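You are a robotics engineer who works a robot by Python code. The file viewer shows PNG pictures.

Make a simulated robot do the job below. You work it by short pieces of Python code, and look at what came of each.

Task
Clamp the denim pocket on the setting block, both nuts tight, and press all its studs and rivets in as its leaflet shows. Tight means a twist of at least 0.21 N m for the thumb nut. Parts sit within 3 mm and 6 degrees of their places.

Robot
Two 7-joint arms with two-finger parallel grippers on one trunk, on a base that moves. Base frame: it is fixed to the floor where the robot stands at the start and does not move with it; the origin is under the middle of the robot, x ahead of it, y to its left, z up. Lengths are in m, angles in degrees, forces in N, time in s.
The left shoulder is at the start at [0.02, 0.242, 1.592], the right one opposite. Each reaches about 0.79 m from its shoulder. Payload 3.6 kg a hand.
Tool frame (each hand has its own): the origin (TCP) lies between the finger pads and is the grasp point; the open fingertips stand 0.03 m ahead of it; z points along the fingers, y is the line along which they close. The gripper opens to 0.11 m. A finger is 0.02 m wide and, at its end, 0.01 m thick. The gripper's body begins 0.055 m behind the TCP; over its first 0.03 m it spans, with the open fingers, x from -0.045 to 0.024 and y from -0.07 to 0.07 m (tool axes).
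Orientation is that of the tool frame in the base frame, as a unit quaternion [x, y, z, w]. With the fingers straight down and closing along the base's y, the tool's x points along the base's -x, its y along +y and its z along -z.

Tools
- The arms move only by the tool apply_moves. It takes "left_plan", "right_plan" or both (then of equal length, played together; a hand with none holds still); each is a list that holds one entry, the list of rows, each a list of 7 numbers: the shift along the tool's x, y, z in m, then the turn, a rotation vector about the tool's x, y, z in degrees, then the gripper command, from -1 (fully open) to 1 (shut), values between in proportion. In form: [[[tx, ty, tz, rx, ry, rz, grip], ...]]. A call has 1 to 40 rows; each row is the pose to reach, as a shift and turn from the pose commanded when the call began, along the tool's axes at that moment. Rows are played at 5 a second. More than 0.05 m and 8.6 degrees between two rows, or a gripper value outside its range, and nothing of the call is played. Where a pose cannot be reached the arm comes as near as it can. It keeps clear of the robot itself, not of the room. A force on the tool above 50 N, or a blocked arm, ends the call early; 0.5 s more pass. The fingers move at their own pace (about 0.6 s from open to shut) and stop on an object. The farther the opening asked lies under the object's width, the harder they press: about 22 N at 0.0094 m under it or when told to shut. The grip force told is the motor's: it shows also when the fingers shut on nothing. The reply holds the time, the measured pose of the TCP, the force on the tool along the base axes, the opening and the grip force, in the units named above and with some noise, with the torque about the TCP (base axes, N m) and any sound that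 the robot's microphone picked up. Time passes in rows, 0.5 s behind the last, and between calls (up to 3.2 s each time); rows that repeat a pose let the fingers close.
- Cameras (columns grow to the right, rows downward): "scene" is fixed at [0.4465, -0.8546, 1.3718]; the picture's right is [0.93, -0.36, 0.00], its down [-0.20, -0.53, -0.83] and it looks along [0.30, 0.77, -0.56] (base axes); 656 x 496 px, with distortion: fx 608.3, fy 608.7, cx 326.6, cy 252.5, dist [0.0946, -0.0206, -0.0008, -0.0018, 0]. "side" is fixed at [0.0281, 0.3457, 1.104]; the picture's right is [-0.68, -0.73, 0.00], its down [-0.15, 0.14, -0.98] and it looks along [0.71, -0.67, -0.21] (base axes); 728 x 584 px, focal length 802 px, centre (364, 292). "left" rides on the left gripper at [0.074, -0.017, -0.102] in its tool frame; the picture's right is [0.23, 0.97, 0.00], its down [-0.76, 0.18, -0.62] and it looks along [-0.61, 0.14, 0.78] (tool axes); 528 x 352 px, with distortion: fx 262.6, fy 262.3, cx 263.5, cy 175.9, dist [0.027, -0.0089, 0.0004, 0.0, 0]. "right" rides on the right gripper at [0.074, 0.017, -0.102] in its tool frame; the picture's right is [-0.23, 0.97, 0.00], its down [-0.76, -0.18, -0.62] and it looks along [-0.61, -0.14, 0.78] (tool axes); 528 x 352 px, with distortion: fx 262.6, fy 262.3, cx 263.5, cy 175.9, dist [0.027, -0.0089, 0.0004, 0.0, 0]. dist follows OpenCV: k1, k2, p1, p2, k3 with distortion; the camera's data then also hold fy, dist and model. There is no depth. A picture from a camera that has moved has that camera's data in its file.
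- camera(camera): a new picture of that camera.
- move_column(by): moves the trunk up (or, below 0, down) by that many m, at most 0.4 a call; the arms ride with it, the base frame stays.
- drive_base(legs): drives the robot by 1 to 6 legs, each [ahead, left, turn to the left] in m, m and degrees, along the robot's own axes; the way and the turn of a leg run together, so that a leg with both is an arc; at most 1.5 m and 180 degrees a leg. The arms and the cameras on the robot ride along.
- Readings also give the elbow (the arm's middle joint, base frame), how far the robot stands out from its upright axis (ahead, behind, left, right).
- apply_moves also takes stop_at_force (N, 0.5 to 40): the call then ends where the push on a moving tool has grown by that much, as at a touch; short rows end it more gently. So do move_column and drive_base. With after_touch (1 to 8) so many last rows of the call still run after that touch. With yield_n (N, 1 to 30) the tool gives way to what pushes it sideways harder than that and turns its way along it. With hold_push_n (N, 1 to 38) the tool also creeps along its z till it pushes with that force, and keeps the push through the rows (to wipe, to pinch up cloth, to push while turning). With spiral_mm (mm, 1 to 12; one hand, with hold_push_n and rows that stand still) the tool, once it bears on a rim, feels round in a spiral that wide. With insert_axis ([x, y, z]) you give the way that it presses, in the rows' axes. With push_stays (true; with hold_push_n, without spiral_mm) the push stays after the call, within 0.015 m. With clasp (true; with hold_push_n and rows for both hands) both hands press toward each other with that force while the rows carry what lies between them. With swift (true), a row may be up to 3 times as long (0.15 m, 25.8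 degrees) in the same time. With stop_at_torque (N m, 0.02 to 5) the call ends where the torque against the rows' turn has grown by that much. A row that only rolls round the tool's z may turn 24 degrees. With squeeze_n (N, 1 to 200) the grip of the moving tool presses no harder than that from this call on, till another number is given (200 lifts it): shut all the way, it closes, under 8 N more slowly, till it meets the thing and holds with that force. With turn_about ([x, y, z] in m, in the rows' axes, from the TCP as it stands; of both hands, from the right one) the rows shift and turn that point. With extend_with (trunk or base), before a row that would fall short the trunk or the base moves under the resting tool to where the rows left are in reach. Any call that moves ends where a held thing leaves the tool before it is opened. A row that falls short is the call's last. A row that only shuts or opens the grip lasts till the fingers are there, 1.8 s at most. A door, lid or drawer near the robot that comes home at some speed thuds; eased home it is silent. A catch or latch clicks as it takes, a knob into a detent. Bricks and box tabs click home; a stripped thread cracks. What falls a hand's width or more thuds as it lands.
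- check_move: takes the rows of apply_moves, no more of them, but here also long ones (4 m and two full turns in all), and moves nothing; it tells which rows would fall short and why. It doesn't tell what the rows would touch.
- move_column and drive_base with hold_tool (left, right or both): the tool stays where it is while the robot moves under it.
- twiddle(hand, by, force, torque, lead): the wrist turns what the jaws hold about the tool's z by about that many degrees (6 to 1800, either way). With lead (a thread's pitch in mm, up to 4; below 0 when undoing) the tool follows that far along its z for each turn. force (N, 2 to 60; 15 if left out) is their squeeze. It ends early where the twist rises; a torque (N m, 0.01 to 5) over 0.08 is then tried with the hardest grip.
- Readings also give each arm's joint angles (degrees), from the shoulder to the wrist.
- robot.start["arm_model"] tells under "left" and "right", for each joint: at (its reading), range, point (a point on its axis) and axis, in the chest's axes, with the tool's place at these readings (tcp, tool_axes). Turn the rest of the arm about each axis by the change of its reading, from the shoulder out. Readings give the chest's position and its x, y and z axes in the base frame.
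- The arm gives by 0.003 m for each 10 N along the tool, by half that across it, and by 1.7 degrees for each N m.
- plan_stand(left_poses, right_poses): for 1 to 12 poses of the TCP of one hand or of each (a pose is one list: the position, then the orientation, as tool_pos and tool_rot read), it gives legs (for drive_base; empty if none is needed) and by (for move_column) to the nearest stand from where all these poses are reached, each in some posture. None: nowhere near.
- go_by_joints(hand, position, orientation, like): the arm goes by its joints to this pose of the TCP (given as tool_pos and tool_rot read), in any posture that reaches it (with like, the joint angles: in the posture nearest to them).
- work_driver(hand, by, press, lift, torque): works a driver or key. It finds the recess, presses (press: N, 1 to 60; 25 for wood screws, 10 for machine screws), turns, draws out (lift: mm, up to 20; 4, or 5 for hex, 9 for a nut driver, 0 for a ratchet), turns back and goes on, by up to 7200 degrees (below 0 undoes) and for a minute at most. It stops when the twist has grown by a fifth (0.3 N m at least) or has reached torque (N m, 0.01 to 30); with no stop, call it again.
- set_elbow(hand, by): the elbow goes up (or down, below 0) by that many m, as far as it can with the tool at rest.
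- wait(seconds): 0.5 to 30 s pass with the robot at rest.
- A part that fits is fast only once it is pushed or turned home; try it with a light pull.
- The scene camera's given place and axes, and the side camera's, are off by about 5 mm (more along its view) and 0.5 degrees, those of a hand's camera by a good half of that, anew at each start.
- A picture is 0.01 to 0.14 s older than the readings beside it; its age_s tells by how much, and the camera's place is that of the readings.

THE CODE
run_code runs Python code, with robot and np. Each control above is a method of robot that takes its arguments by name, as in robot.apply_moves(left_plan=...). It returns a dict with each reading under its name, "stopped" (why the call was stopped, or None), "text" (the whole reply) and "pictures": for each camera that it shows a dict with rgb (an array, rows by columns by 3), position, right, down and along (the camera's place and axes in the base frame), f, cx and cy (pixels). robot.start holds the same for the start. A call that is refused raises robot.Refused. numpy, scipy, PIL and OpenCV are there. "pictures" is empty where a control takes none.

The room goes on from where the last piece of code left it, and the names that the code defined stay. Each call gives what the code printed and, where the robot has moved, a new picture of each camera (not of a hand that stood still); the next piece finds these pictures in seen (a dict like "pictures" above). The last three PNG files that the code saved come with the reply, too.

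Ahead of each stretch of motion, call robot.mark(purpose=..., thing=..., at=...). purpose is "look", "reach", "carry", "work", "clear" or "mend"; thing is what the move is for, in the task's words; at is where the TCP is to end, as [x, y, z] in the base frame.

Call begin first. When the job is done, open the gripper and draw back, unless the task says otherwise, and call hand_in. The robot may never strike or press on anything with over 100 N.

Request:
begin()

```text
The code runs in /workdir/runs/start0.
clock: 0.0
left_tool_pos: [0.3467, -0.025, 1.1385]
left_tool_rot: [0.0, 1.0, 0.0, 0.001]
left_contact_force: [-0.1, 0.4, -0.1]
left_ft_torque: [-0.03, -0.01, 0.02]
left_finger_gap: 0.1103
left_finger_force: 0.0
left_joint angles: [20.2, -7.2, -45.4, 80.1, 52.2, -123.1, 89.4]
left_elbow: [0.1448, 0.1825, 1.3115]
right_tool_pos: [0.41, -0.3935, 1.1076]
right_tool_rot: [0.0, 1.0, 0.0, -0.001]
right_contact_force: [0.6, -0.1, 0.0]
right_ft_torque: [0.0, 0.03, 0.01]
right_finger_gap: 0.1099
right_finger_force: 0.0
right_joint angles: [42.2, 52.2, -72.0, 75.0, 87.6, -74.1, 44.5]
right_elbow: [0.1701, -0.4713, 1.4389]
trunk travel left (down, up): [-0.705, 0.058]
robot x, y, heading: [-0.0007, 0.0048, 0.2]
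stands out: [0.47, 0.295, 0.301, 0.541]
chest position: [0.0017, -0.0009, 1.5901]
chest axes: [[1.0, 0.0, -0.0013], [0.0, 1.0, 0.0002], [0.0013, -0.0002, 1.0]]
at 0 s; pictures: scene, right, left, side
```

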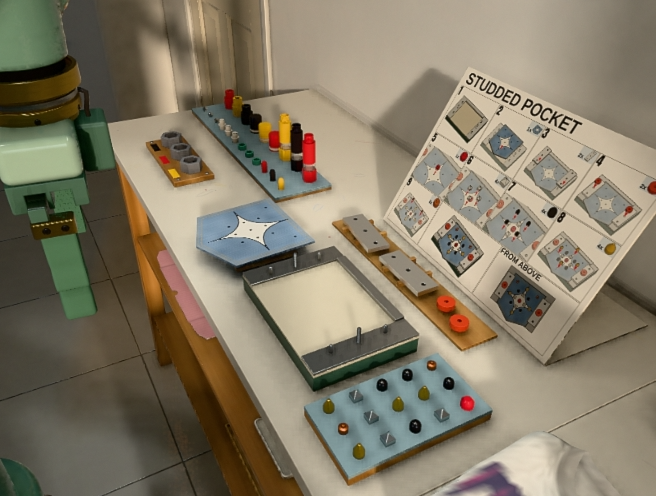

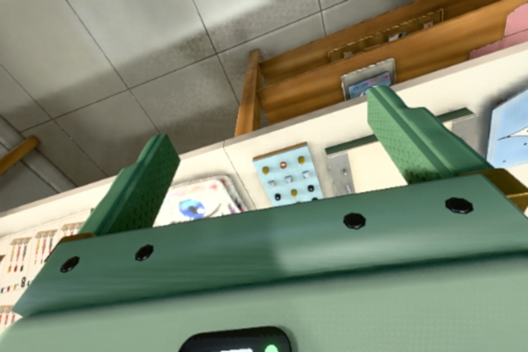

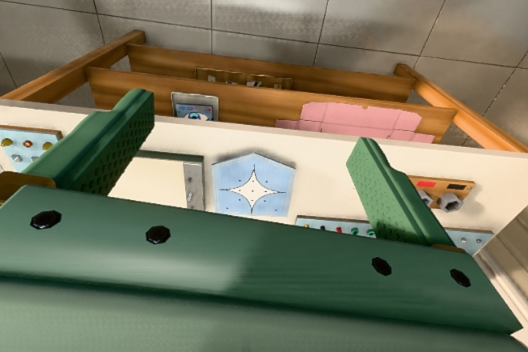

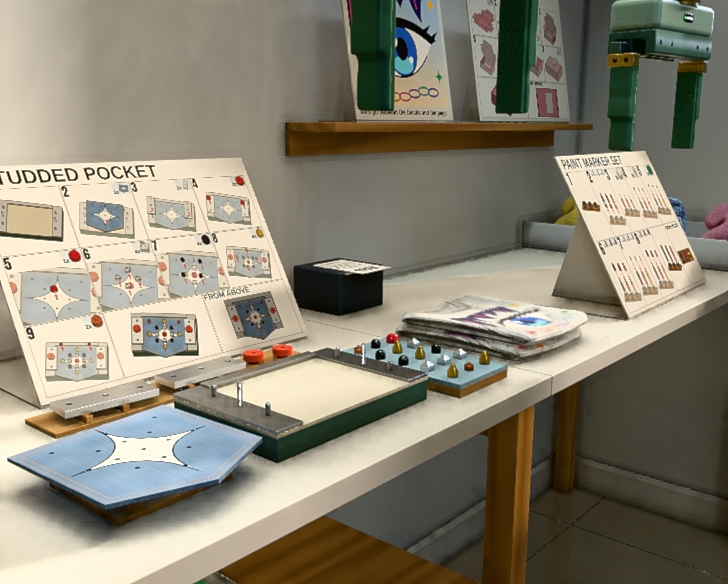

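```python
from PIL import Image
import cv2, json
print(robot.start.keys())
print(robot.start['text'] if 'text' in robot.start else '')
P=robot.start['pictures']
for k,v in P.items():
    print(k,{a:(b if a!='rgb' else b.shape) for a,b in v.items()})
def crop(img,box,s,name):
    im=Image.fromarray(img).crop(box)
    im=im.resize((int(im.width*s),int(im.height*s)),Image.LANCZOS); im.save(name)
crop(P['scene']['rgb'],(380,60,656,370),4,'a.png')
crop(P['side']['rgb'],(0,150,320,410),4,'b.png')
crop(P['scene']['rgb'],(180,180,510,490),4,'c.png')
print(robot.start['arm_model'])
```

```text
dict_keys(['stopped', 'text', 'clock', 'left_tool_pos', 'left_tool_rot', 'left_contact_force', 'left_ft_torque', 'left_finger_gap', 'left_finger_force', 'left_joint angles', 'left_elbow', 'right_tool_pos', 'right_tool_rot', 'right_contact_force', 'right_ft_torque', 'right_finger_gap', 'right_finger_force', 'right_joint angles', 'right_elbow', 'trunk travel left (down, up)', 'robot x, y, heading', 'stands out', 'chest position', 'chest axes', 'pictures', 'arm_model'])
clock: 0.0
left_tool_pos: [0.3467, -0.025, 1.1385]
left_tool_rot: [0.0, 1.0, 0.0, 0.001]
left_contact_force: [-0.1, 0.4, -0.1]
left_ft_torque: [-0.03, -0.01, 0.02]
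left_finger_gap: 0.1103
left_finger_force: 0.0
left_joint angles: [20.2, -7.2, -45.4, 80.1, 52.2, -123.1, 89.4]
left_elbow: [0.1448, 0.1825, 1.3115]
right_tool_pos: [0.41, -0.3935, 1.1076]
right_tool_rot: [0.0, 1.0, 0.0, -0.001]
right_contact_force: [0.6, -0.1, 0.0]
right_ft_torque: [0.0, 0.03, 0.01]
right_finger_gap: 0.1099
right_finger_force: 0.0
right_joint angles: [42.2, 52.2, -72.0, 75.0, 87.6, -74.1, 44.5]
right_elbow: [0.1701, -0.4713, 1.4389]
trunk travel left (down, up): [-0.705, 0.058]
robot x, y, heading: [-0.0007, 0.0048, 0.2]
stands out: [0.47, 0.295, 0.301, 0.541]
chest position: [0.0017, -0.0009, 1.5901]
chest axes: [[1.0, 0.0, -0.0013], [0.0, 1.0, 0.0002], [0.0013, -0.0002, 1.0]]
scene {'position': array([ 0.4465, -0.8546,  1.3718]), 'right': array([ 0.9326, -0.3609,  0.    ]), 'down': array([-0.2037, -0.5262, -0.8256]), 'along': array([ 0.298 ,  0.7699, -0.5643]), 'f': 608.3, 'cx': 326.6, 'cy': 252.5, 'fy': 608.7, 'dist': array([ 0.0946, -0.0206, -0.0008, -0.0018,  0.    ]), 'model': 'radial', 'age_s': 0.034, 'rgb': (496, 656, 3)}
right {'position': array([ 0.3368, -0.3758,  1.2103]), 'right': array([ 2.262e-01,  9.741e-01, -1.000e-04]), 'down': array([ 0.7622, -0.177 ,  0.6225]), 'along': array([ 0.6064, -0.1408, -0.7826]), 'f': 262.6, 'cx': 263.5, 'cy': 175.9, 'fy': 262.3, 'dist': array([ 0.027 , -0.0089,  0.0004,  0.    ,  0.    ]), 'model': 'radial', 'age_s': 0.043, 'rgb': (352, 528, 3)}
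left {'position': array([ 0.2734, -0.0424,  1.2395]), 'right': array([-2.271e-01,  9.739e-01, -6.000e-04]), 'down': array([0.7615, 0.178 , 0.6233]), 'along': array([ 0.6071,  0.1411, -0.782 ]), 'f': 262.6, 'cx': 263.5, 'cy': 175.9, 'fy': 262.3, 'dist': array([ 0.027 , -0.0089,  0.0004,  0.    ,  0.    ]), 'model': 'radial', 'age_s': 0.03, 'rgb': (352, 528, 3)}
side {'position': array([0.0281, 0.3457, 1.104 ]), 'right': array([-0.6846, -0.7289,  0.    ]), 'down': array([-0.1532,  0.1439, -0.9777]), 'along': array([ 0.7126, -0.6693, -0.2102]), 'f': 802.3, 'cx': 364.0, 'cy': 292.0, 'age_s': 0.031, 'rgb': (584, 728, 3)}
{'left': {'at': [20.18, -7.18, -45.4, 80.07, 52.19, -123.14, 89.36], 'range': [[-66.0, 170.0], [-23.0, 147.0], [-147.0, 147.0], [2.0, 144.0], [-164.0, 164.0], [-164.0, 164.0], [-172.0, 172.0]], 'point': [[0.0195, 0.174, 0.0002], [0.0195, 0.242, 0.0002], [0.0516, 0.2303, -0.0869], [0.1447, 0.1824, -0.2808], [0.2139, 0.1162, -0.2943], [0.3466, -0.0243, -0.2629], [0.3467, -0.0242, -0.3179]], 'axis': [[0.0, -1.0, 0.0002], [0.9385, 0.0001, 0.3453], [-0.3426, 0.1252, 0.9311], [-0.6985, -0.6967, -0.1633], [-0.6779, 0.7173, -0.1608], [-0.8667, -0.01, 0.4988], [-0.0016, -0.0002, 1.0]], 'slides': [False, False, False, False, False, False, False], 'tcp': [0.3469, -0.0242, -0.4529], 'tool_axes': [[-1.0, -0.0003, -0.0016], [-0.0003, 1.0, 0.0002], [0.0016, 0.0002, -1.0]]}, 'right': {'at': [42.17, 52.2, -72.01, 75.03, 87.63, -74.11, 44.5], 'range': [[-66.0, 170.0], [-23.0, 147.0], [-147.0, 147.0], [2.0, 144.0], [-164.0, 164.0], [-164.0, 164.0], [-172.0, 172.0]], 'point': [[0.0195, -0.1734, 0.0003], [0.0195, -0.2414, 0.0003], [0.058, -0.3153, -0.0422], [0.1693, -0.4709, -0.1515], [0.2505, -0.4645, -0.2036], [0.4101, -0.3942, -0.2927], [0.4101, -0.3942, -0.3477]], 'axis': [[0.0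, -1.0, 0.0002], [-0.741, -0.0001, -0.6715], [0.4116, -0.7903, -0.454], [0.5408, -0.1892, 0.8196], [0.815, 0.3589, -0.455], [0.607, -0.618, -0.4996], [0.0007, -0.0003, -1.0]], 'slides': [False, False, False, False, False, False, False], 'tcp': [0.4102, -0.3943, -0.4827], 'tool_axes': [[-1.0, 0.0004, -0.0007], [0.0004, 1.0, -0.0003], [0.0007, -0.0003, -1.0]]}}
at 0 s; pictures: a.png, b.png, c.png
```

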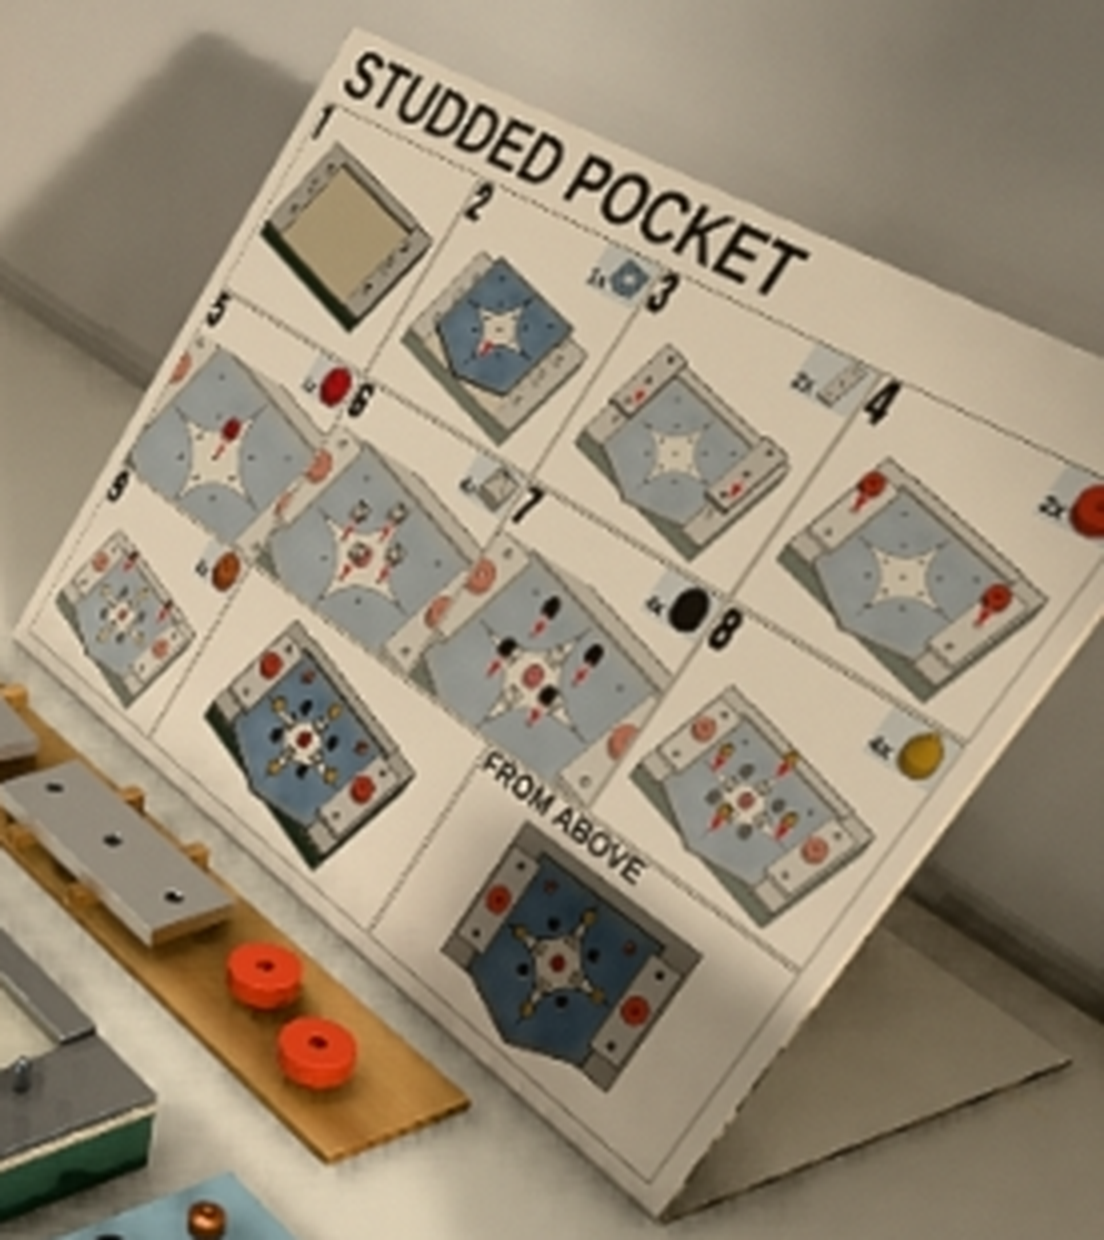

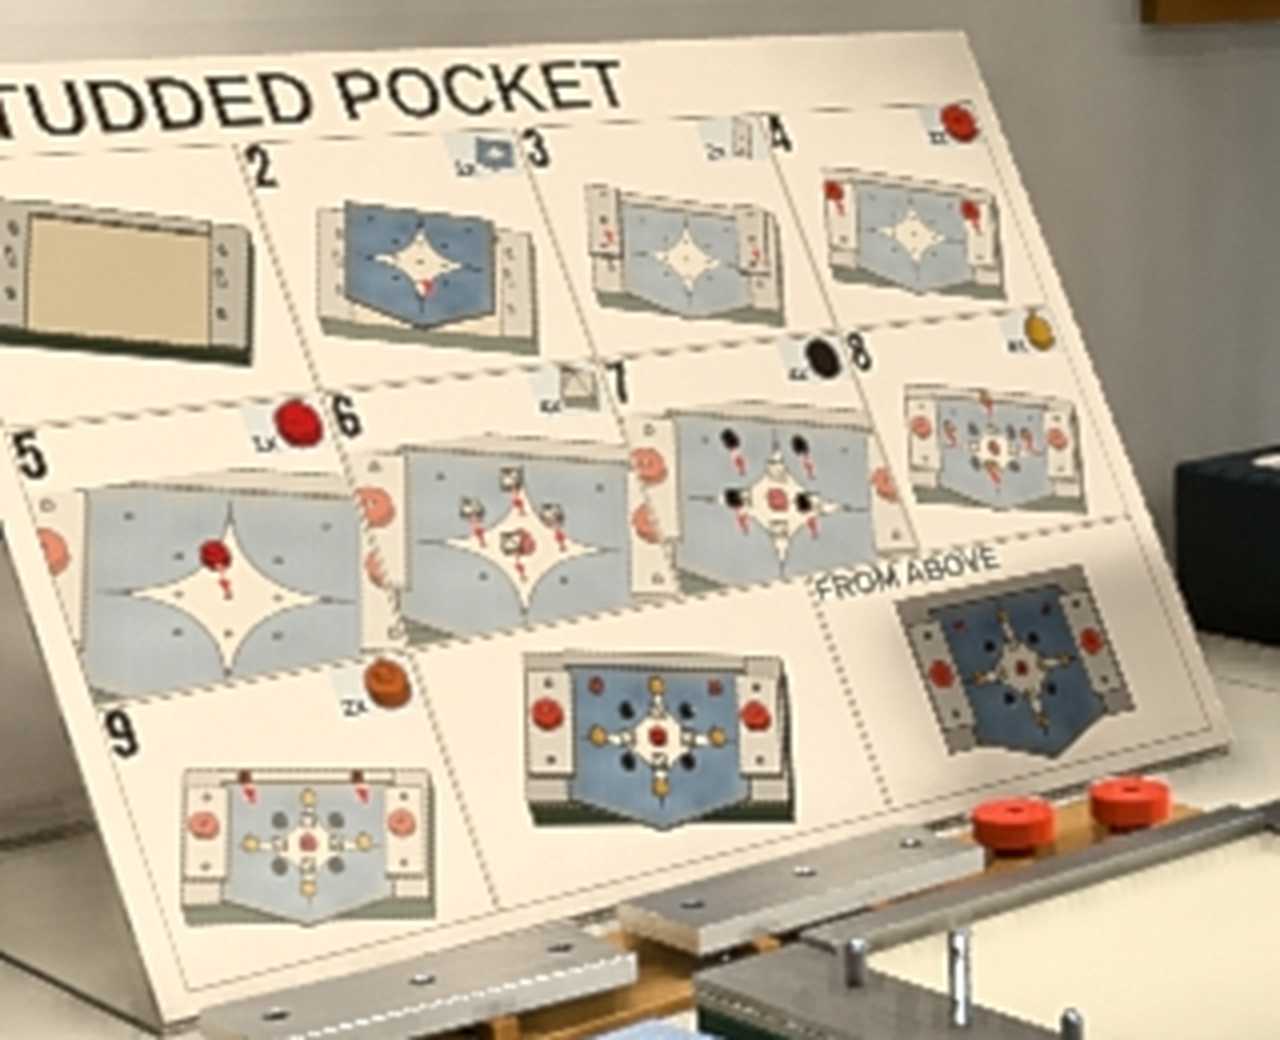

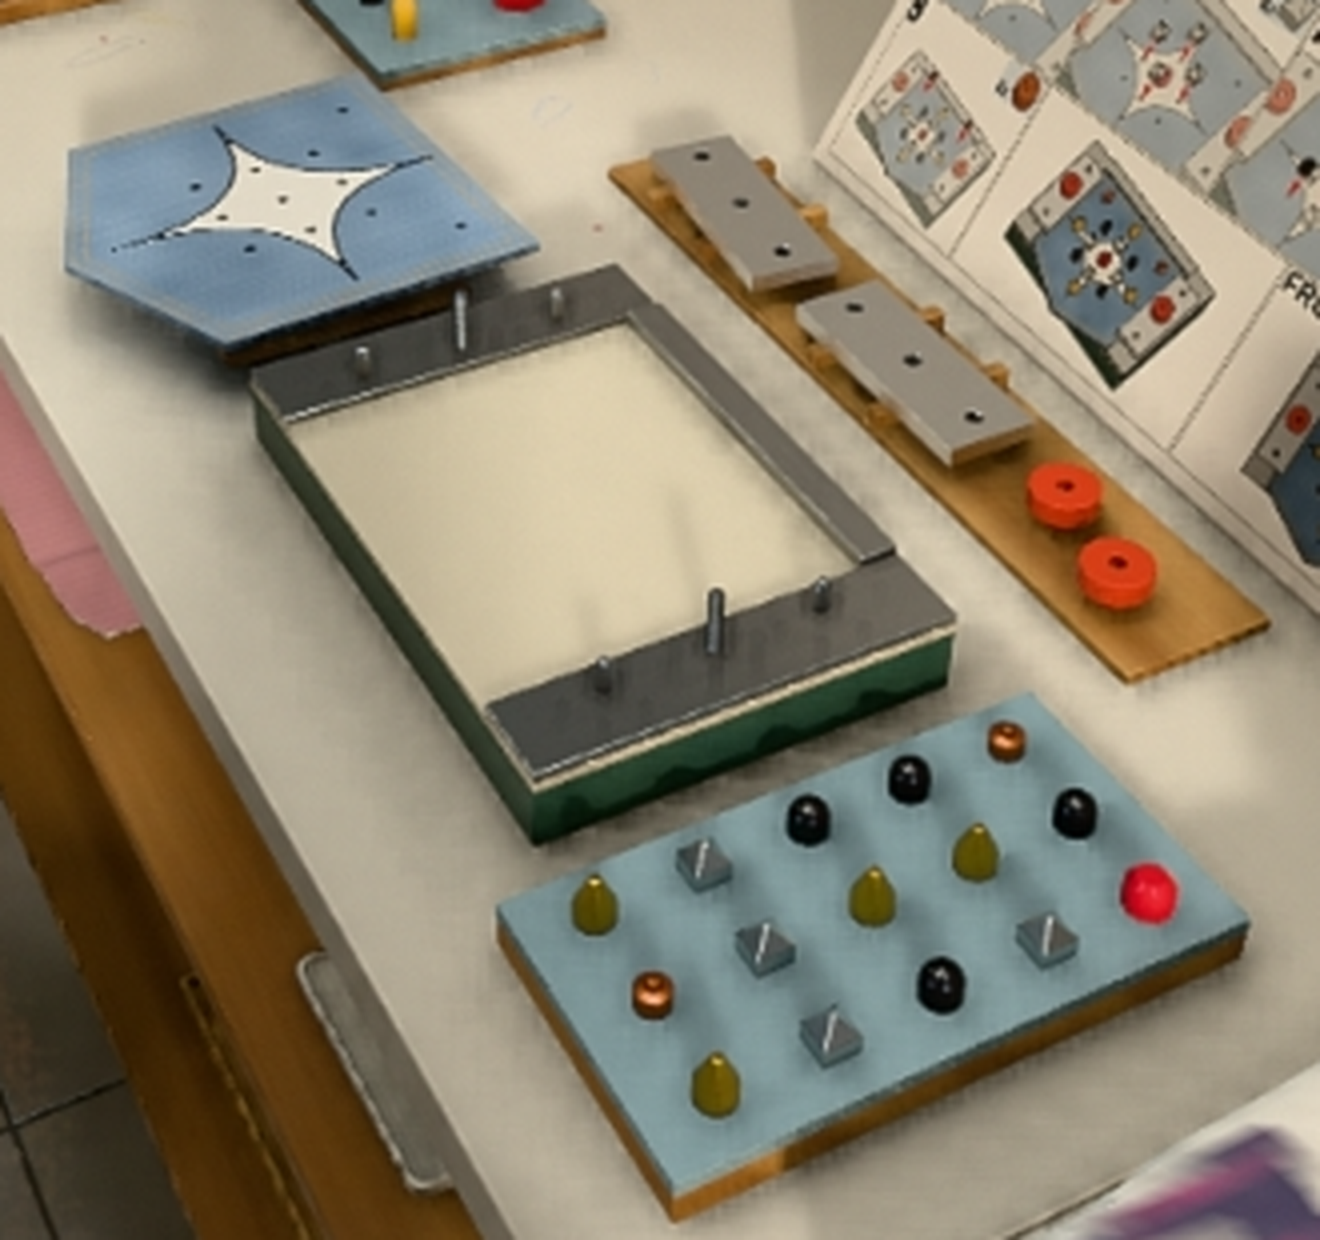

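```python
from scipy.spatial.transform import Rotation as Rot
from scipy.optimize import least_squares
import pickle
def avg(cam,n=8):
    ims=[];
    for i in range(n):
        r=robot.camera(camera=cam); p=r['pictures'][cam]; ims.append(p['rgb'].astype(np.float32))
    q=dict(p); q['rgb']=np.clip(np.mean(ims,0),0,255).round().astype(np.uint8); q['f32']=np.mean(ims,0)
    q['R']=r
    return q
S0={c:avg(c,10) for c in ['scene','side','left','right']}
pickle.dump({c:{k:v for k,v in p.items() if k!='R'} for c,p in S0.items()},open('S0.pkl','wb'))
print(S0['left']['R']['text'])
def warp(img,pts,w,h,name):
    M=cv2.getPerspectiveTransform(np.float32(pts),np.float32([[0,0],[w,0],[w,h],[0,h]]))
    o=cv2.warpPerspective(img,M,(w,h),flags=cv2.INTER_CUBIC); Image.fromarray(o).save(name); return o
warp(S0['scene']['rgb'],[[468,67],[704,167],[545,364],[383,219]],1500,1100,'a.png')
warp(S0['side']['rgb'],[[-50,162],[241,158],[308,336],[40,408]],1500,1100,'b.png')
crop(S0['side']['rgb'],(0,320,520,540),3,'c.png')
```

```text
taken
at 0 s; pictures: a.png, b.png, c.png
```

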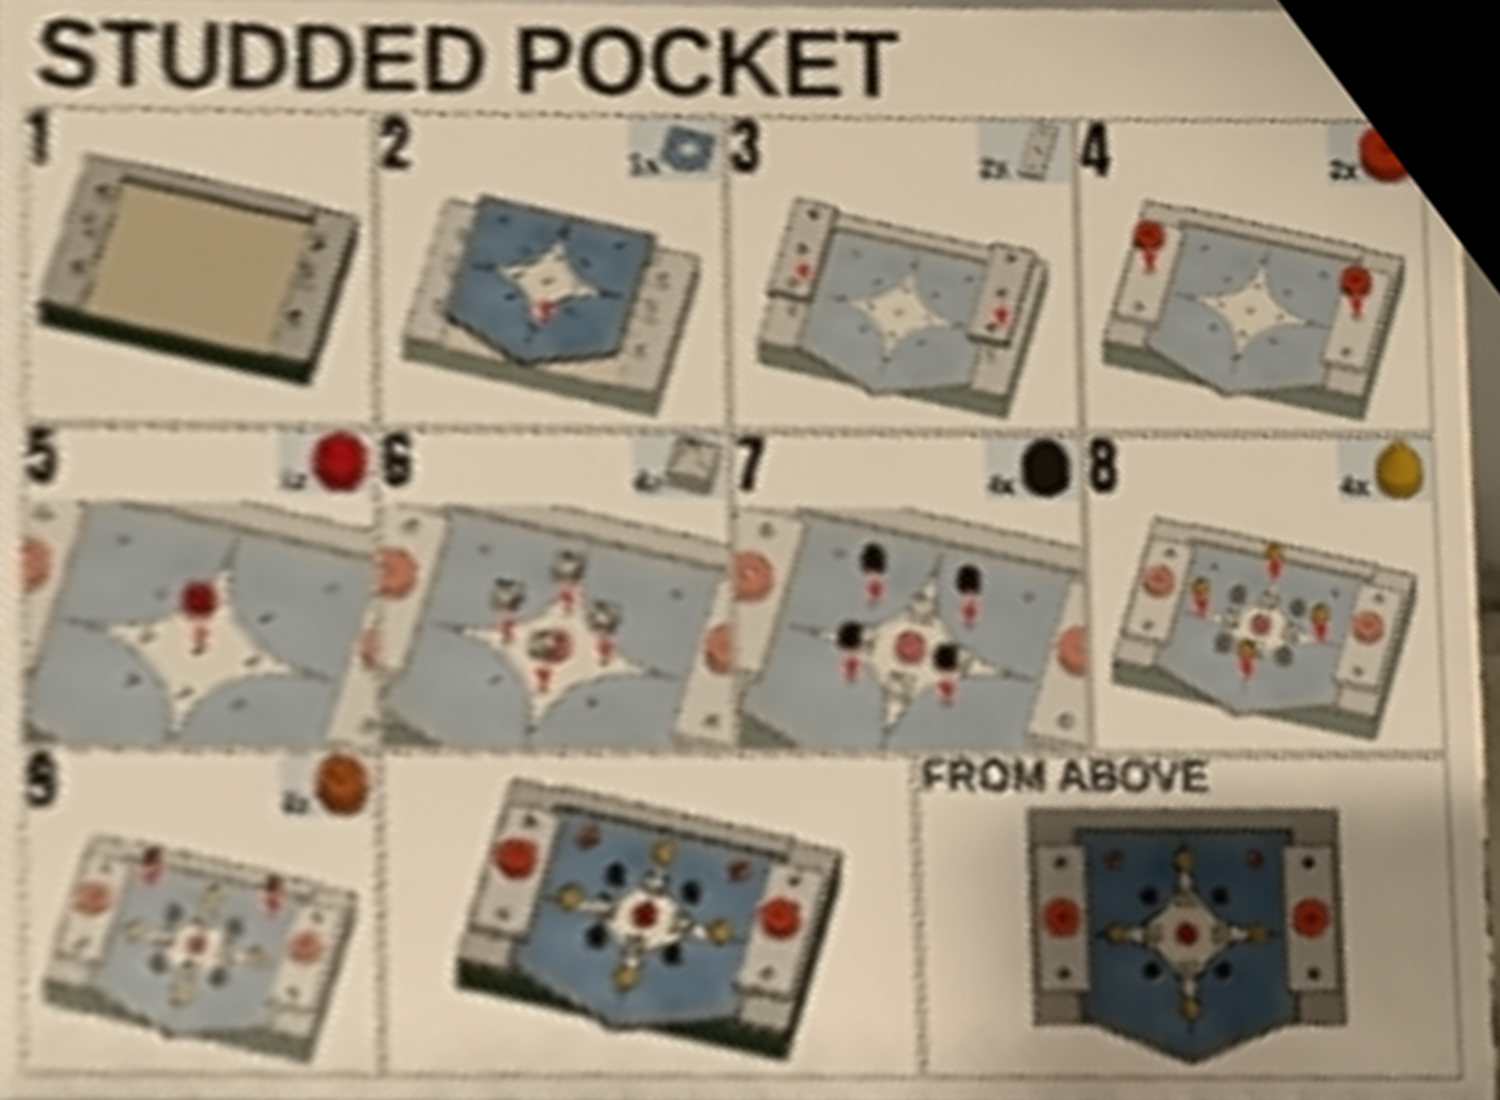

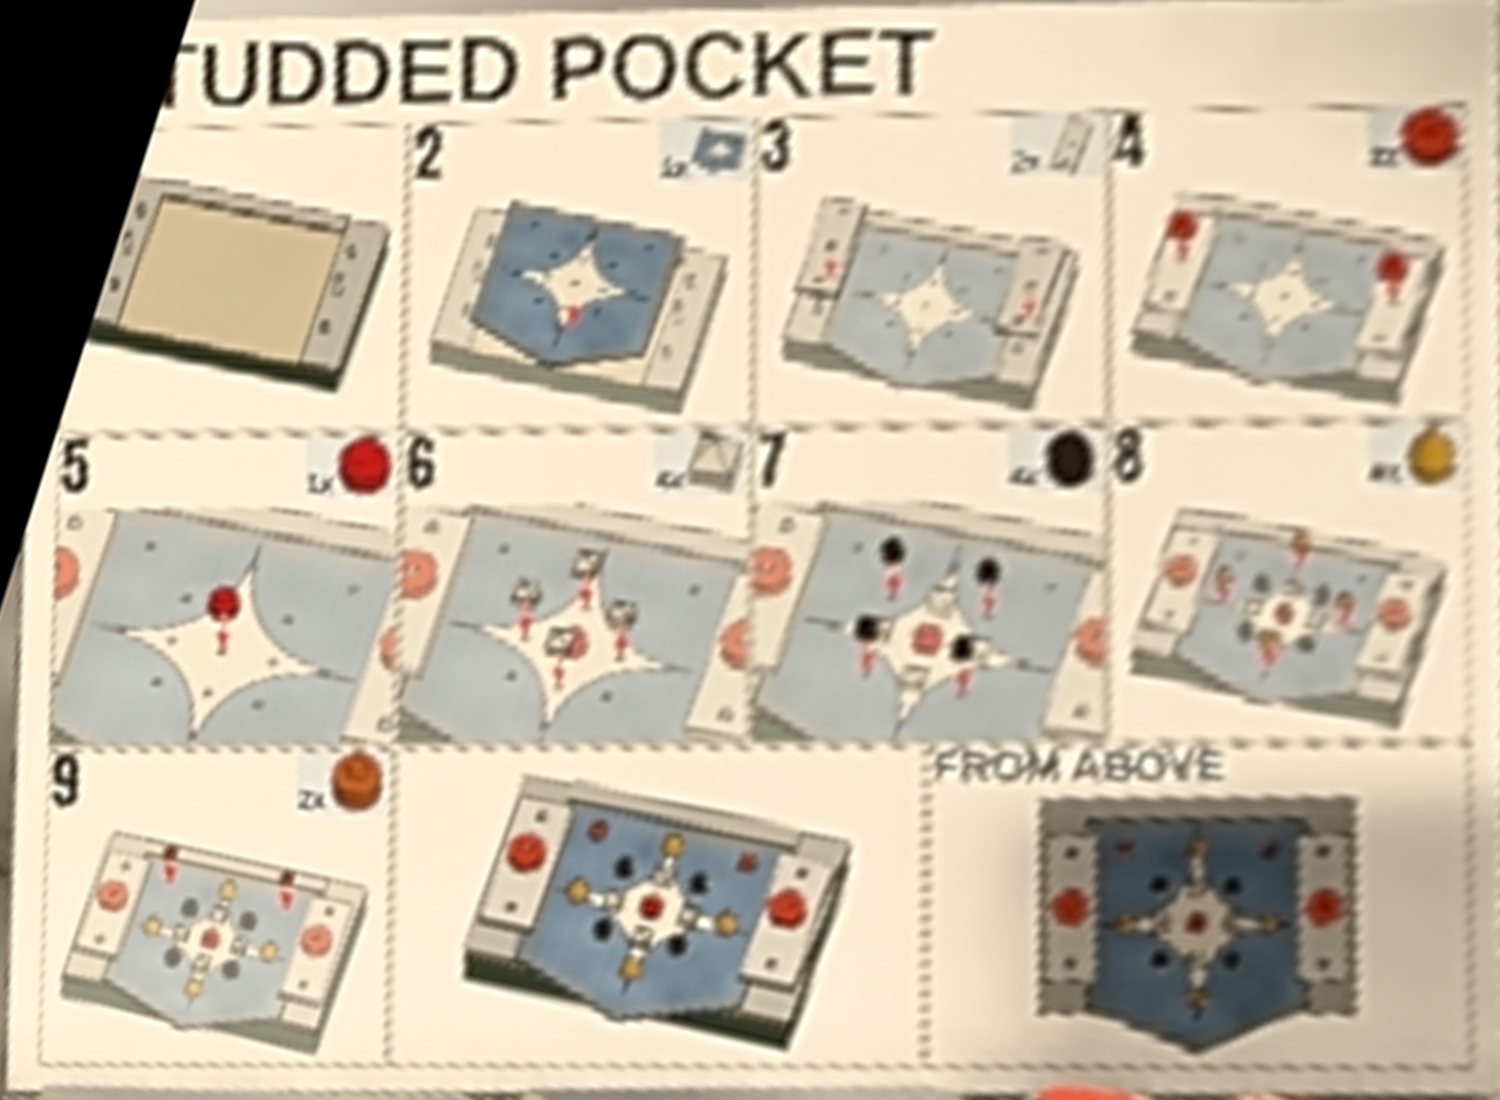

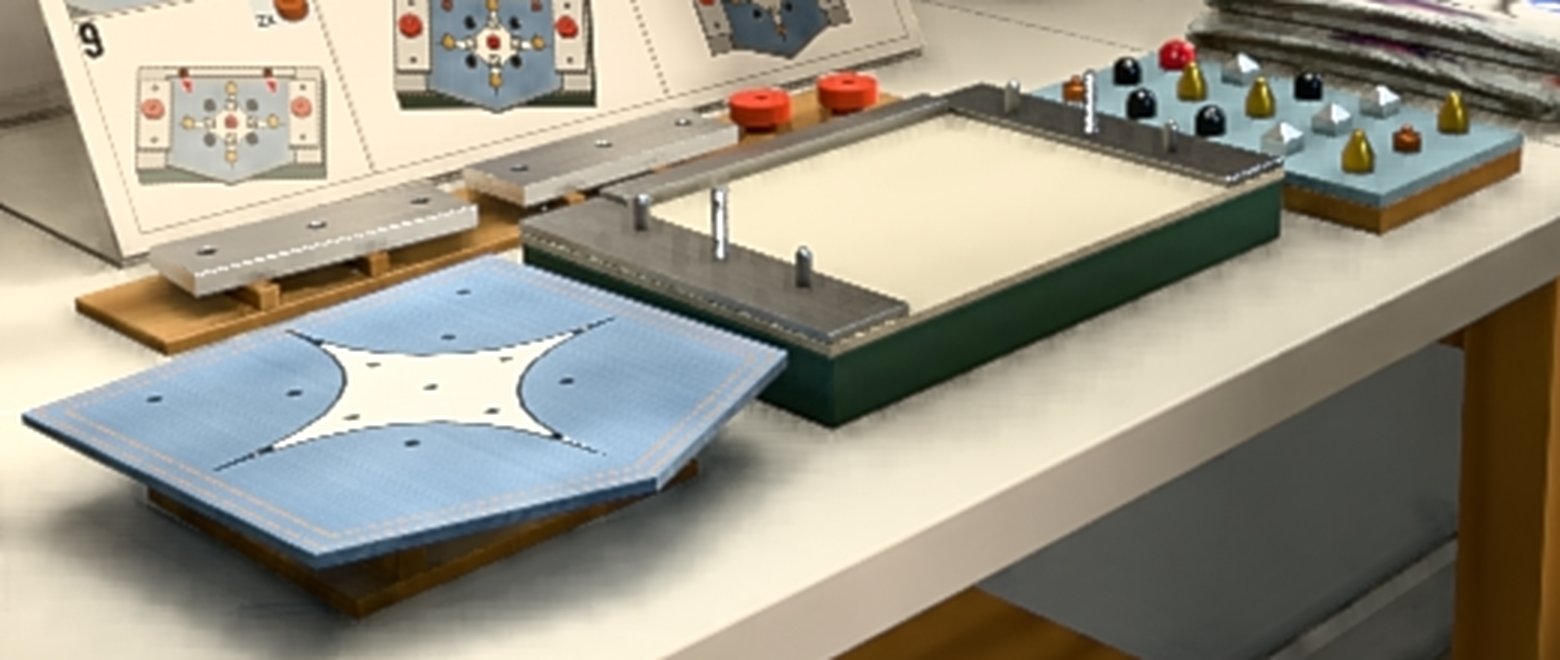

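```python
def camR(p): 
    M=np.array([p['right'],p['down'],p['along']],float)
    u,s,vt=np.linalg.svd(M); return u@vt
def Kd(p):
    K=np.array([[p['f'],0,p['cx']],[0,p.get('fy',p['f']),p['cy']],[0,0,1.]])
    return K,np.array(p.get('dist',np.zeros(5)),float)
def proj(p,X):
    X=np.atleast_2d(np.array(X,float)); R=camR(p); K,d=Kd(p)
    c=(X-p['position'])@R.T
    x=c[:,0]/c[:,2]; y=c[:,1]/c[:,2]; r2=x*x+y*y
    f=1+d[0]*r2+d[1]*r2*r2+d[4]*r2**3
    xd=x*f+2*d[2]*x*y+d[3]*(r2+2*x*x); yd=y*f+d[2]*(r2+2*y*y)+2*d[3]*x*y
    return np.stack([K[0,0]*xd+K[0,2],K[1,1]*yd+K[1,2]],1)
def ray(p,uv):
    K,d=Kd(p); uv=np.array(uv,float).reshape(-1,1,2)
    n=cv2.undistortPoints(uv,K,d).reshape(-1,2)
    v=np.c_[n,np.ones(len(n))]@camR(p); return v/np.linalg.norm(v,axis=1,keepdims=True)
def onz(p,uv,z):
    v=ray(p,uv); t=(z-p['position'][2])/v[:,2]; return p['position']+v*t[:,None]
def tri(obs):
    A=np.zeros((3,3)); b=np.zeros(3)
    for p,uv in obs:
        v=ray(p,uv)[0]; M=np.eye(3)-np.outer(v,v); A+=M; b+=M@p['position']
    X=np.linalg.solve(A,b)
    return X,[np.round(proj(p,X)[0]-uv,1) for p,uv in obs]
from PIL import ImageDraw
def zoom(p,box,s,name,pts=None,grid=10,gain=1.0,gamma=1.0):
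    img=p['rgb'] if isinstance(p,dict) else p
    x0,y0,x1,y1=box
    M=np.float32([[s,0,-s*x0],[0,s,-s*y0]])  # pixel centre (x0,y0)-> (0,0)
    o=cv2.warpAffine(img,M,(int((x1-x0)*s),int((y1-y0)*s)),flags=cv2.INTER_CUBIC)
    if gain!=1 or gamma!=1: o=np.clip(255*(o/255.)**gamma*gain,0,255).astype(np.uint8)
    im=Image.fromarray(o); d=ImageDraw.Draw(im)
    if grid:
        for x in range(int(np.ceil(x0/grid))*grid,int(x1),grid):
            d.line([((x-x0)*s,0),((x-x0)*s,8)],fill=(255,0,255)); d.text(((x-x0)*s+2,8),str(x),fill=(255,0,255))
        for y in range(int(np.ceil(y0/grid))*grid,int(y1),grid):
            d.line([(0,(y-y0)*s),(8,(y-y0)*s)],fill=(255,0,255)); d.text((10,(y-y0)*s-4),str(y),fill=(255,0,255))
    if pts is not None:
        for q in np.atleast_2d(pts):
            a,b=(q[0]-x0)*s,(q[1]-y0)*s
            d.line([(a-5,b),(a+5,b)],fill=(0,255,0)); d.line([(a,b-5),(a,b+5)],fill=(0,255,0))
    if name: im.save(name)
    return im
zoom(S0['scene'],(190,190,330,290),10,'a.png')
zoom(S0['side'],(0,390,280,540),5,'b.png')
zoom(S0['left'],(120,130,320,240),7,'c.png')
```

```text
at 0 s; pictures: a.png, b.png, c.png
```

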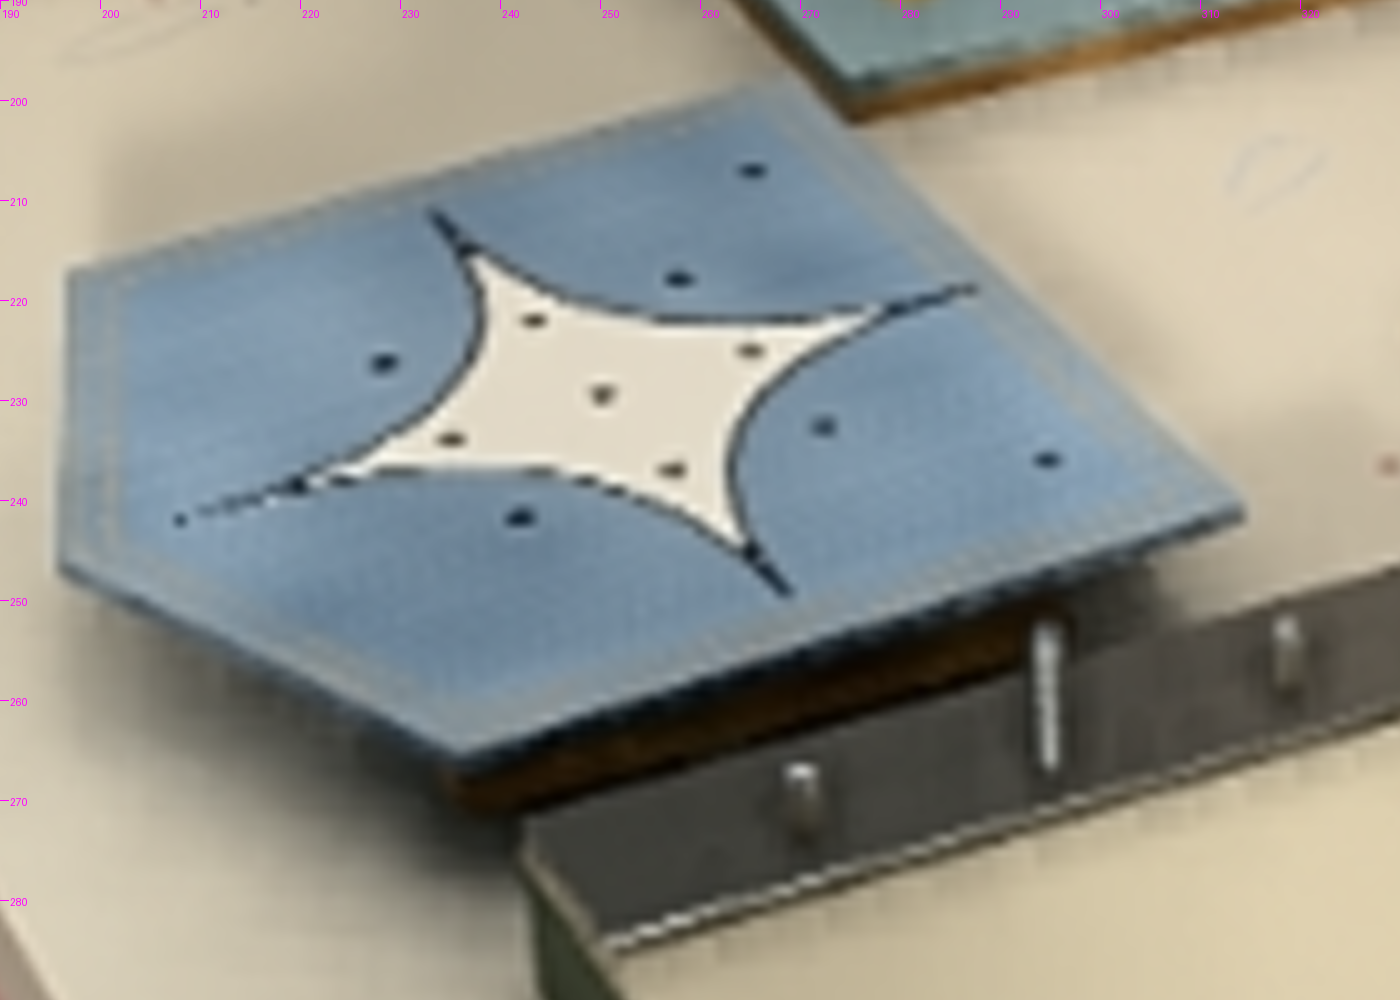

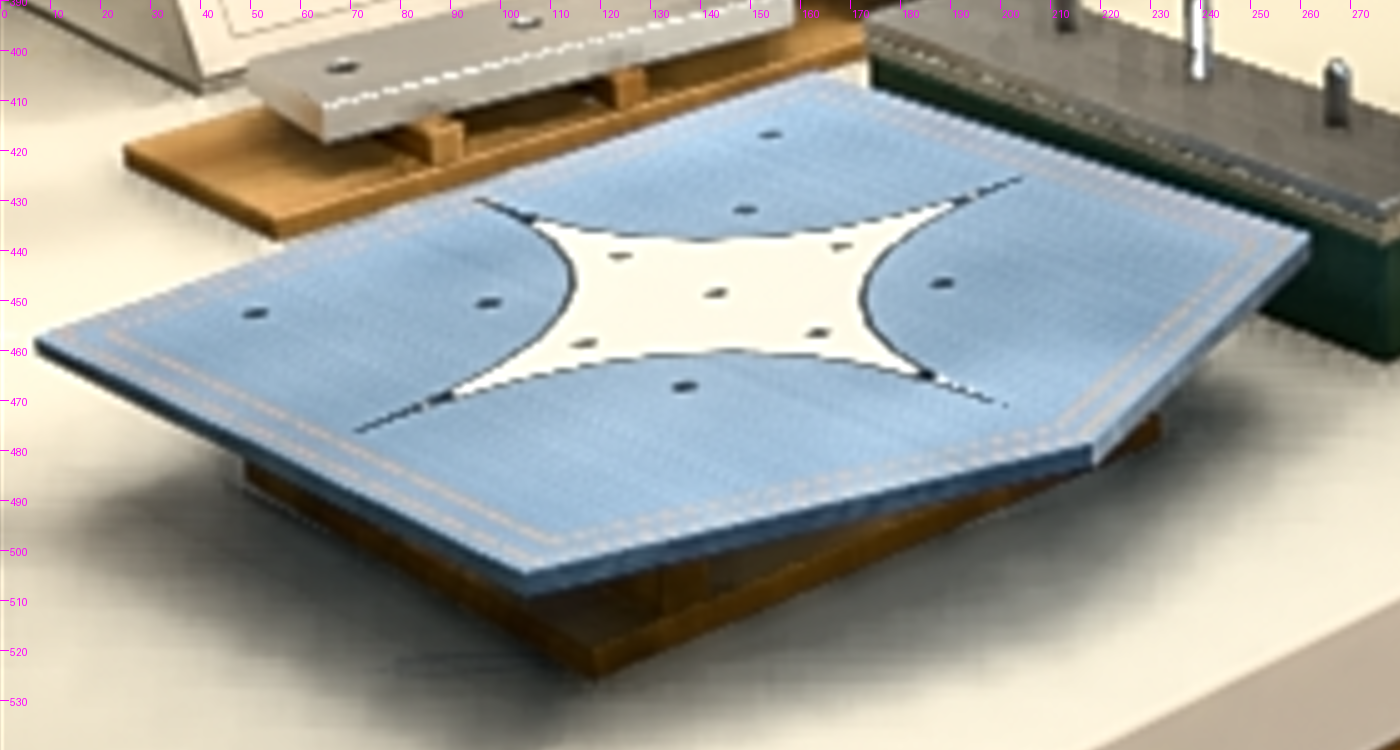

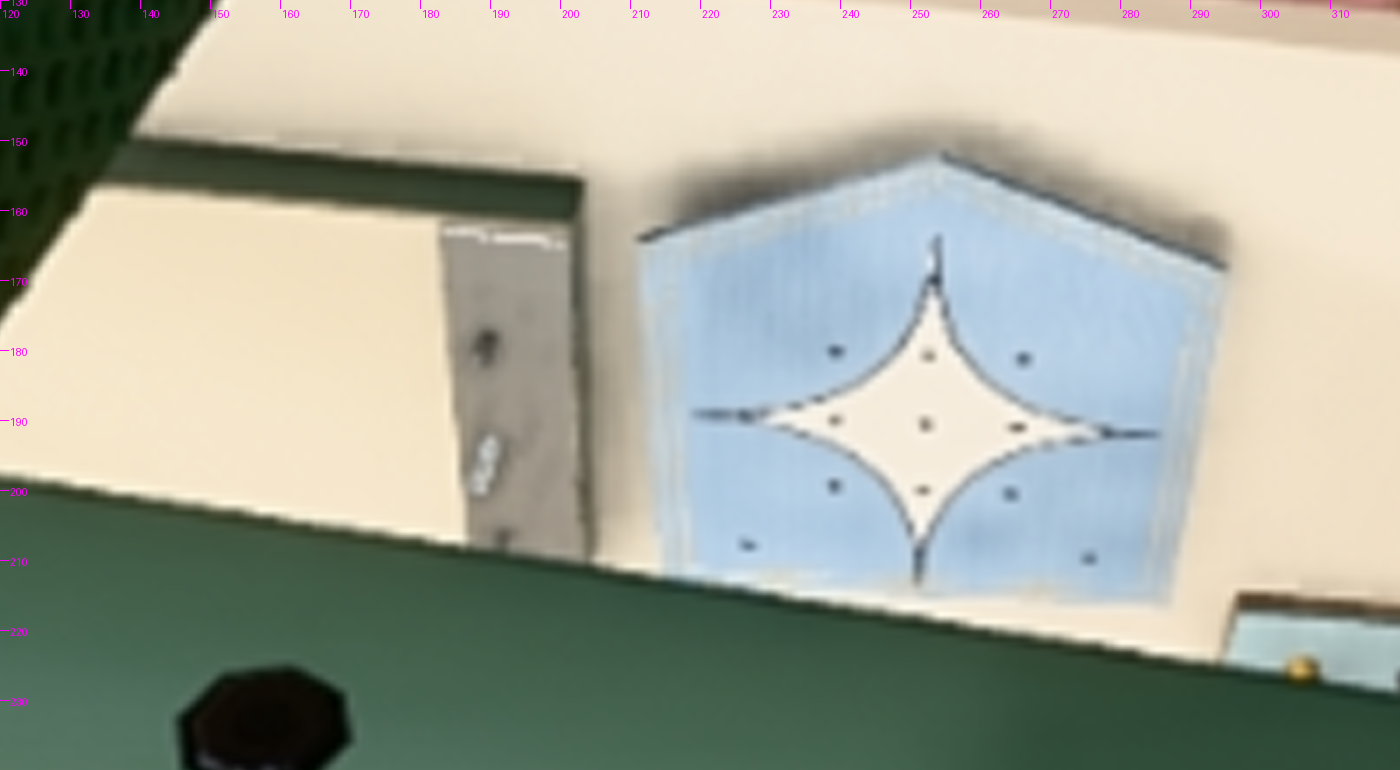

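```python
def blob(p,uv,r=3,dark=True,it=3):
    g=p.get('f32',p['rgb'].astype(float)).mean(2)
    u,v=uv
    for i in range(it):
        R_=int(r+3); x0=int(round(u))-R_; y0=int(round(v))-R_
        w=g[y0:y0+2*R_+1,x0:x0+2*R_+1]; yy,xx=np.mgrid[y0:y0+2*R_+1,x0:x0+2*R_+1]
        d=np.hypot(xx-u,yy-v); bg=np.median(w[(d>r)&(d<r+2)])
        m=(bg-w) if dark else (w-bg); m=np.where(d<=r,m,0); m=np.clip(m-0.2*m.max(),0,None)
        u,v=(m*xx).sum()/m.sum(),(m*yy).sum()/m.sum()
    return (u,v)
O={'scene':dict(C=(250.2,229.4),PU=(265,225),PD=(235.1,233.9),PL=(243.4,222),PR=(257.2,237),UL=(257.9,217.9),UR=(272.3,232.7),DL=(228.4,226.2),DR=(242.1,241.7),RL=(265.2,207),RR=(294.7,236)),
'side':dict(C=(143,448.5),PU=(124,441.1),PD=(163.6,456.5),PL=(116.8,458.6),PR=(168.3,439.1),UL=(97.6,450.6),UR=(149,431.9),DL=(136.8,467.2),DR=(188.4,446.7),RL=(51.2,452.7),RR=(154,416.9)),
'left':dict(C=(252.2,190.6),PU=(251.8,199.9),PD=(252.6,180.7),PL=(265.3,191.1),PR=(239.3,190),UL=(264.3,200.5),UR=(239.2,199.4),DL=(266.2,181.2),DR=(239.4,180.2),RL=(275.6,209.6),RR=(226.9,207.8))}
for c in O:
    for k in O[c]: O[c][k]=blob(S0[c],O[c][k],r={'scene':2.3,'side':3.2,'left':2}[c])
O['scene'].update(KU=(279.3,220.8),KD=(219.6,238.5),KL=(236.7,214.8),KR=(265.1,245.1),cTR=(314.3,240.5),cBL=(196.5,217.2),cBR=(235.8,265),tip=(195.8,246.2))
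O['side'].update(KU=(105.2,433.6),KD=(185.2,464.9),KL=(88,469.6),KR=(192.3,430.2),cTL=(6.8,457.6),cTR=(163,404),cBL=(105,504.4),cBR=(262,436.8),tip=(218.4,478.4))
O['left'].update(tip=(254,152.2),cBR=(211,164.4),cBL=(295.2,168.4),cTL=(287,216.2))
for k in O['side']:
    X,e=tri([(S0[c],O[c][k]) for c in O if k in O[c]]); print(k,X.round(4),e)
zoom(S0['scene'],(235,235,425,400),7,'a.png')
zoom(S0['side'],(160,335,440,475),5,'b.png')
zoom(S0['right'],(240,110,480,215),6,'c.png')
```

```text
C [0.6494 0.0244 0.8135] [array([ 2.2, -1.8]), array([7.4, 2.6]), array([2. , 0.3])]
PU [0.6771 0.0291 0.8135] [array([ 2.1, -1.8]), array([7.1, 2.5]), array([2. , 0.3])]
PD [0.6218 0.0196 0.8134] [array([ 2.4, -1.9]), array([7.6, 2.4]), array([2.1, 0.2])]
PL [0.6444 0.0522 0.8136] [array([ 2. , -1.7]), array([7.5, 3. ]), array([1.9, 0.4])]
PR [ 0.6541 -0.0032  0.8134] [array([ 2.2, -1.8]), array([7.2, 2.3]), array([2.1, 0.3])]
UL [0.6721 0.0568 0.8137] [array([ 2. , -1.9]), array([7.2, 2.9]), array([1.9, 0.3])]
UR [0.6819 0.0013 0.8134] [array([ 2.1, -1.9]), array([6.8, 2.4]), array([1.9, 0.3])]
DL [0.617  0.0478 0.8134] [array([ 2.2, -1.8]), array([7.8, 2.8]), array([2. , 0.3])]
DR [ 0.6266 -0.008   0.8133] [array([ 2.4, -1.9]), array([7.2, 2.2]), array([2. , 0.2])]
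RL [0.695  0.089  0.8138] [array([ 1.9, -1.8]), array([7.6, 3.2]), array([2. , 0.4])]
RR [ 0.7144 -0.0219  0.8132] [array([ 2.1, -2.1]), array([6.5, 2.3]), array([1.9, 0.1])]
KU [0.7039 0.0379 0.8134] [array([ 1. , -2.8]), array([3.5, 4.4])]
KD [0.5931 0.019  0.813 ] [array([ 1.3, -2.8]), array([4. , 4.5])]
KL [0.6389 0.0843 0.8137] [array([ 1. , -2.7]), array([3.9, 4.9])]
KR [ 0.6587 -0.0275  0.8126] [array([ 1.1, -2.6]), array([3.3, 3.8])]
cTL [0.7188 0.1213 0.8108] [array([4.7, 3.6]), array([1. , 1.9])]
cTR [ 0.7403 -0.0429  0.8125] [array([ 1.1, -3. ]), array([3.2, 4.1])]
cBL [0.5716 0.0977 0.8131] [array([ 2.2, -1.6]), array([9.1, 3.6]), array([2.2, 0.8])]
cBR [ 0.5999 -0.0703  0.8134] [array([ 2.3, -1.7]), array([7.2, 1.9]), array([2.1, 0.6])]
tip [0.5527 0.0078 0.8123] [array([ 2.5, -1.9]), array([8.7, 3.1]), array([2.1, 0.7])]
at 0 s; pictures: a.png, b.png, c.png
```

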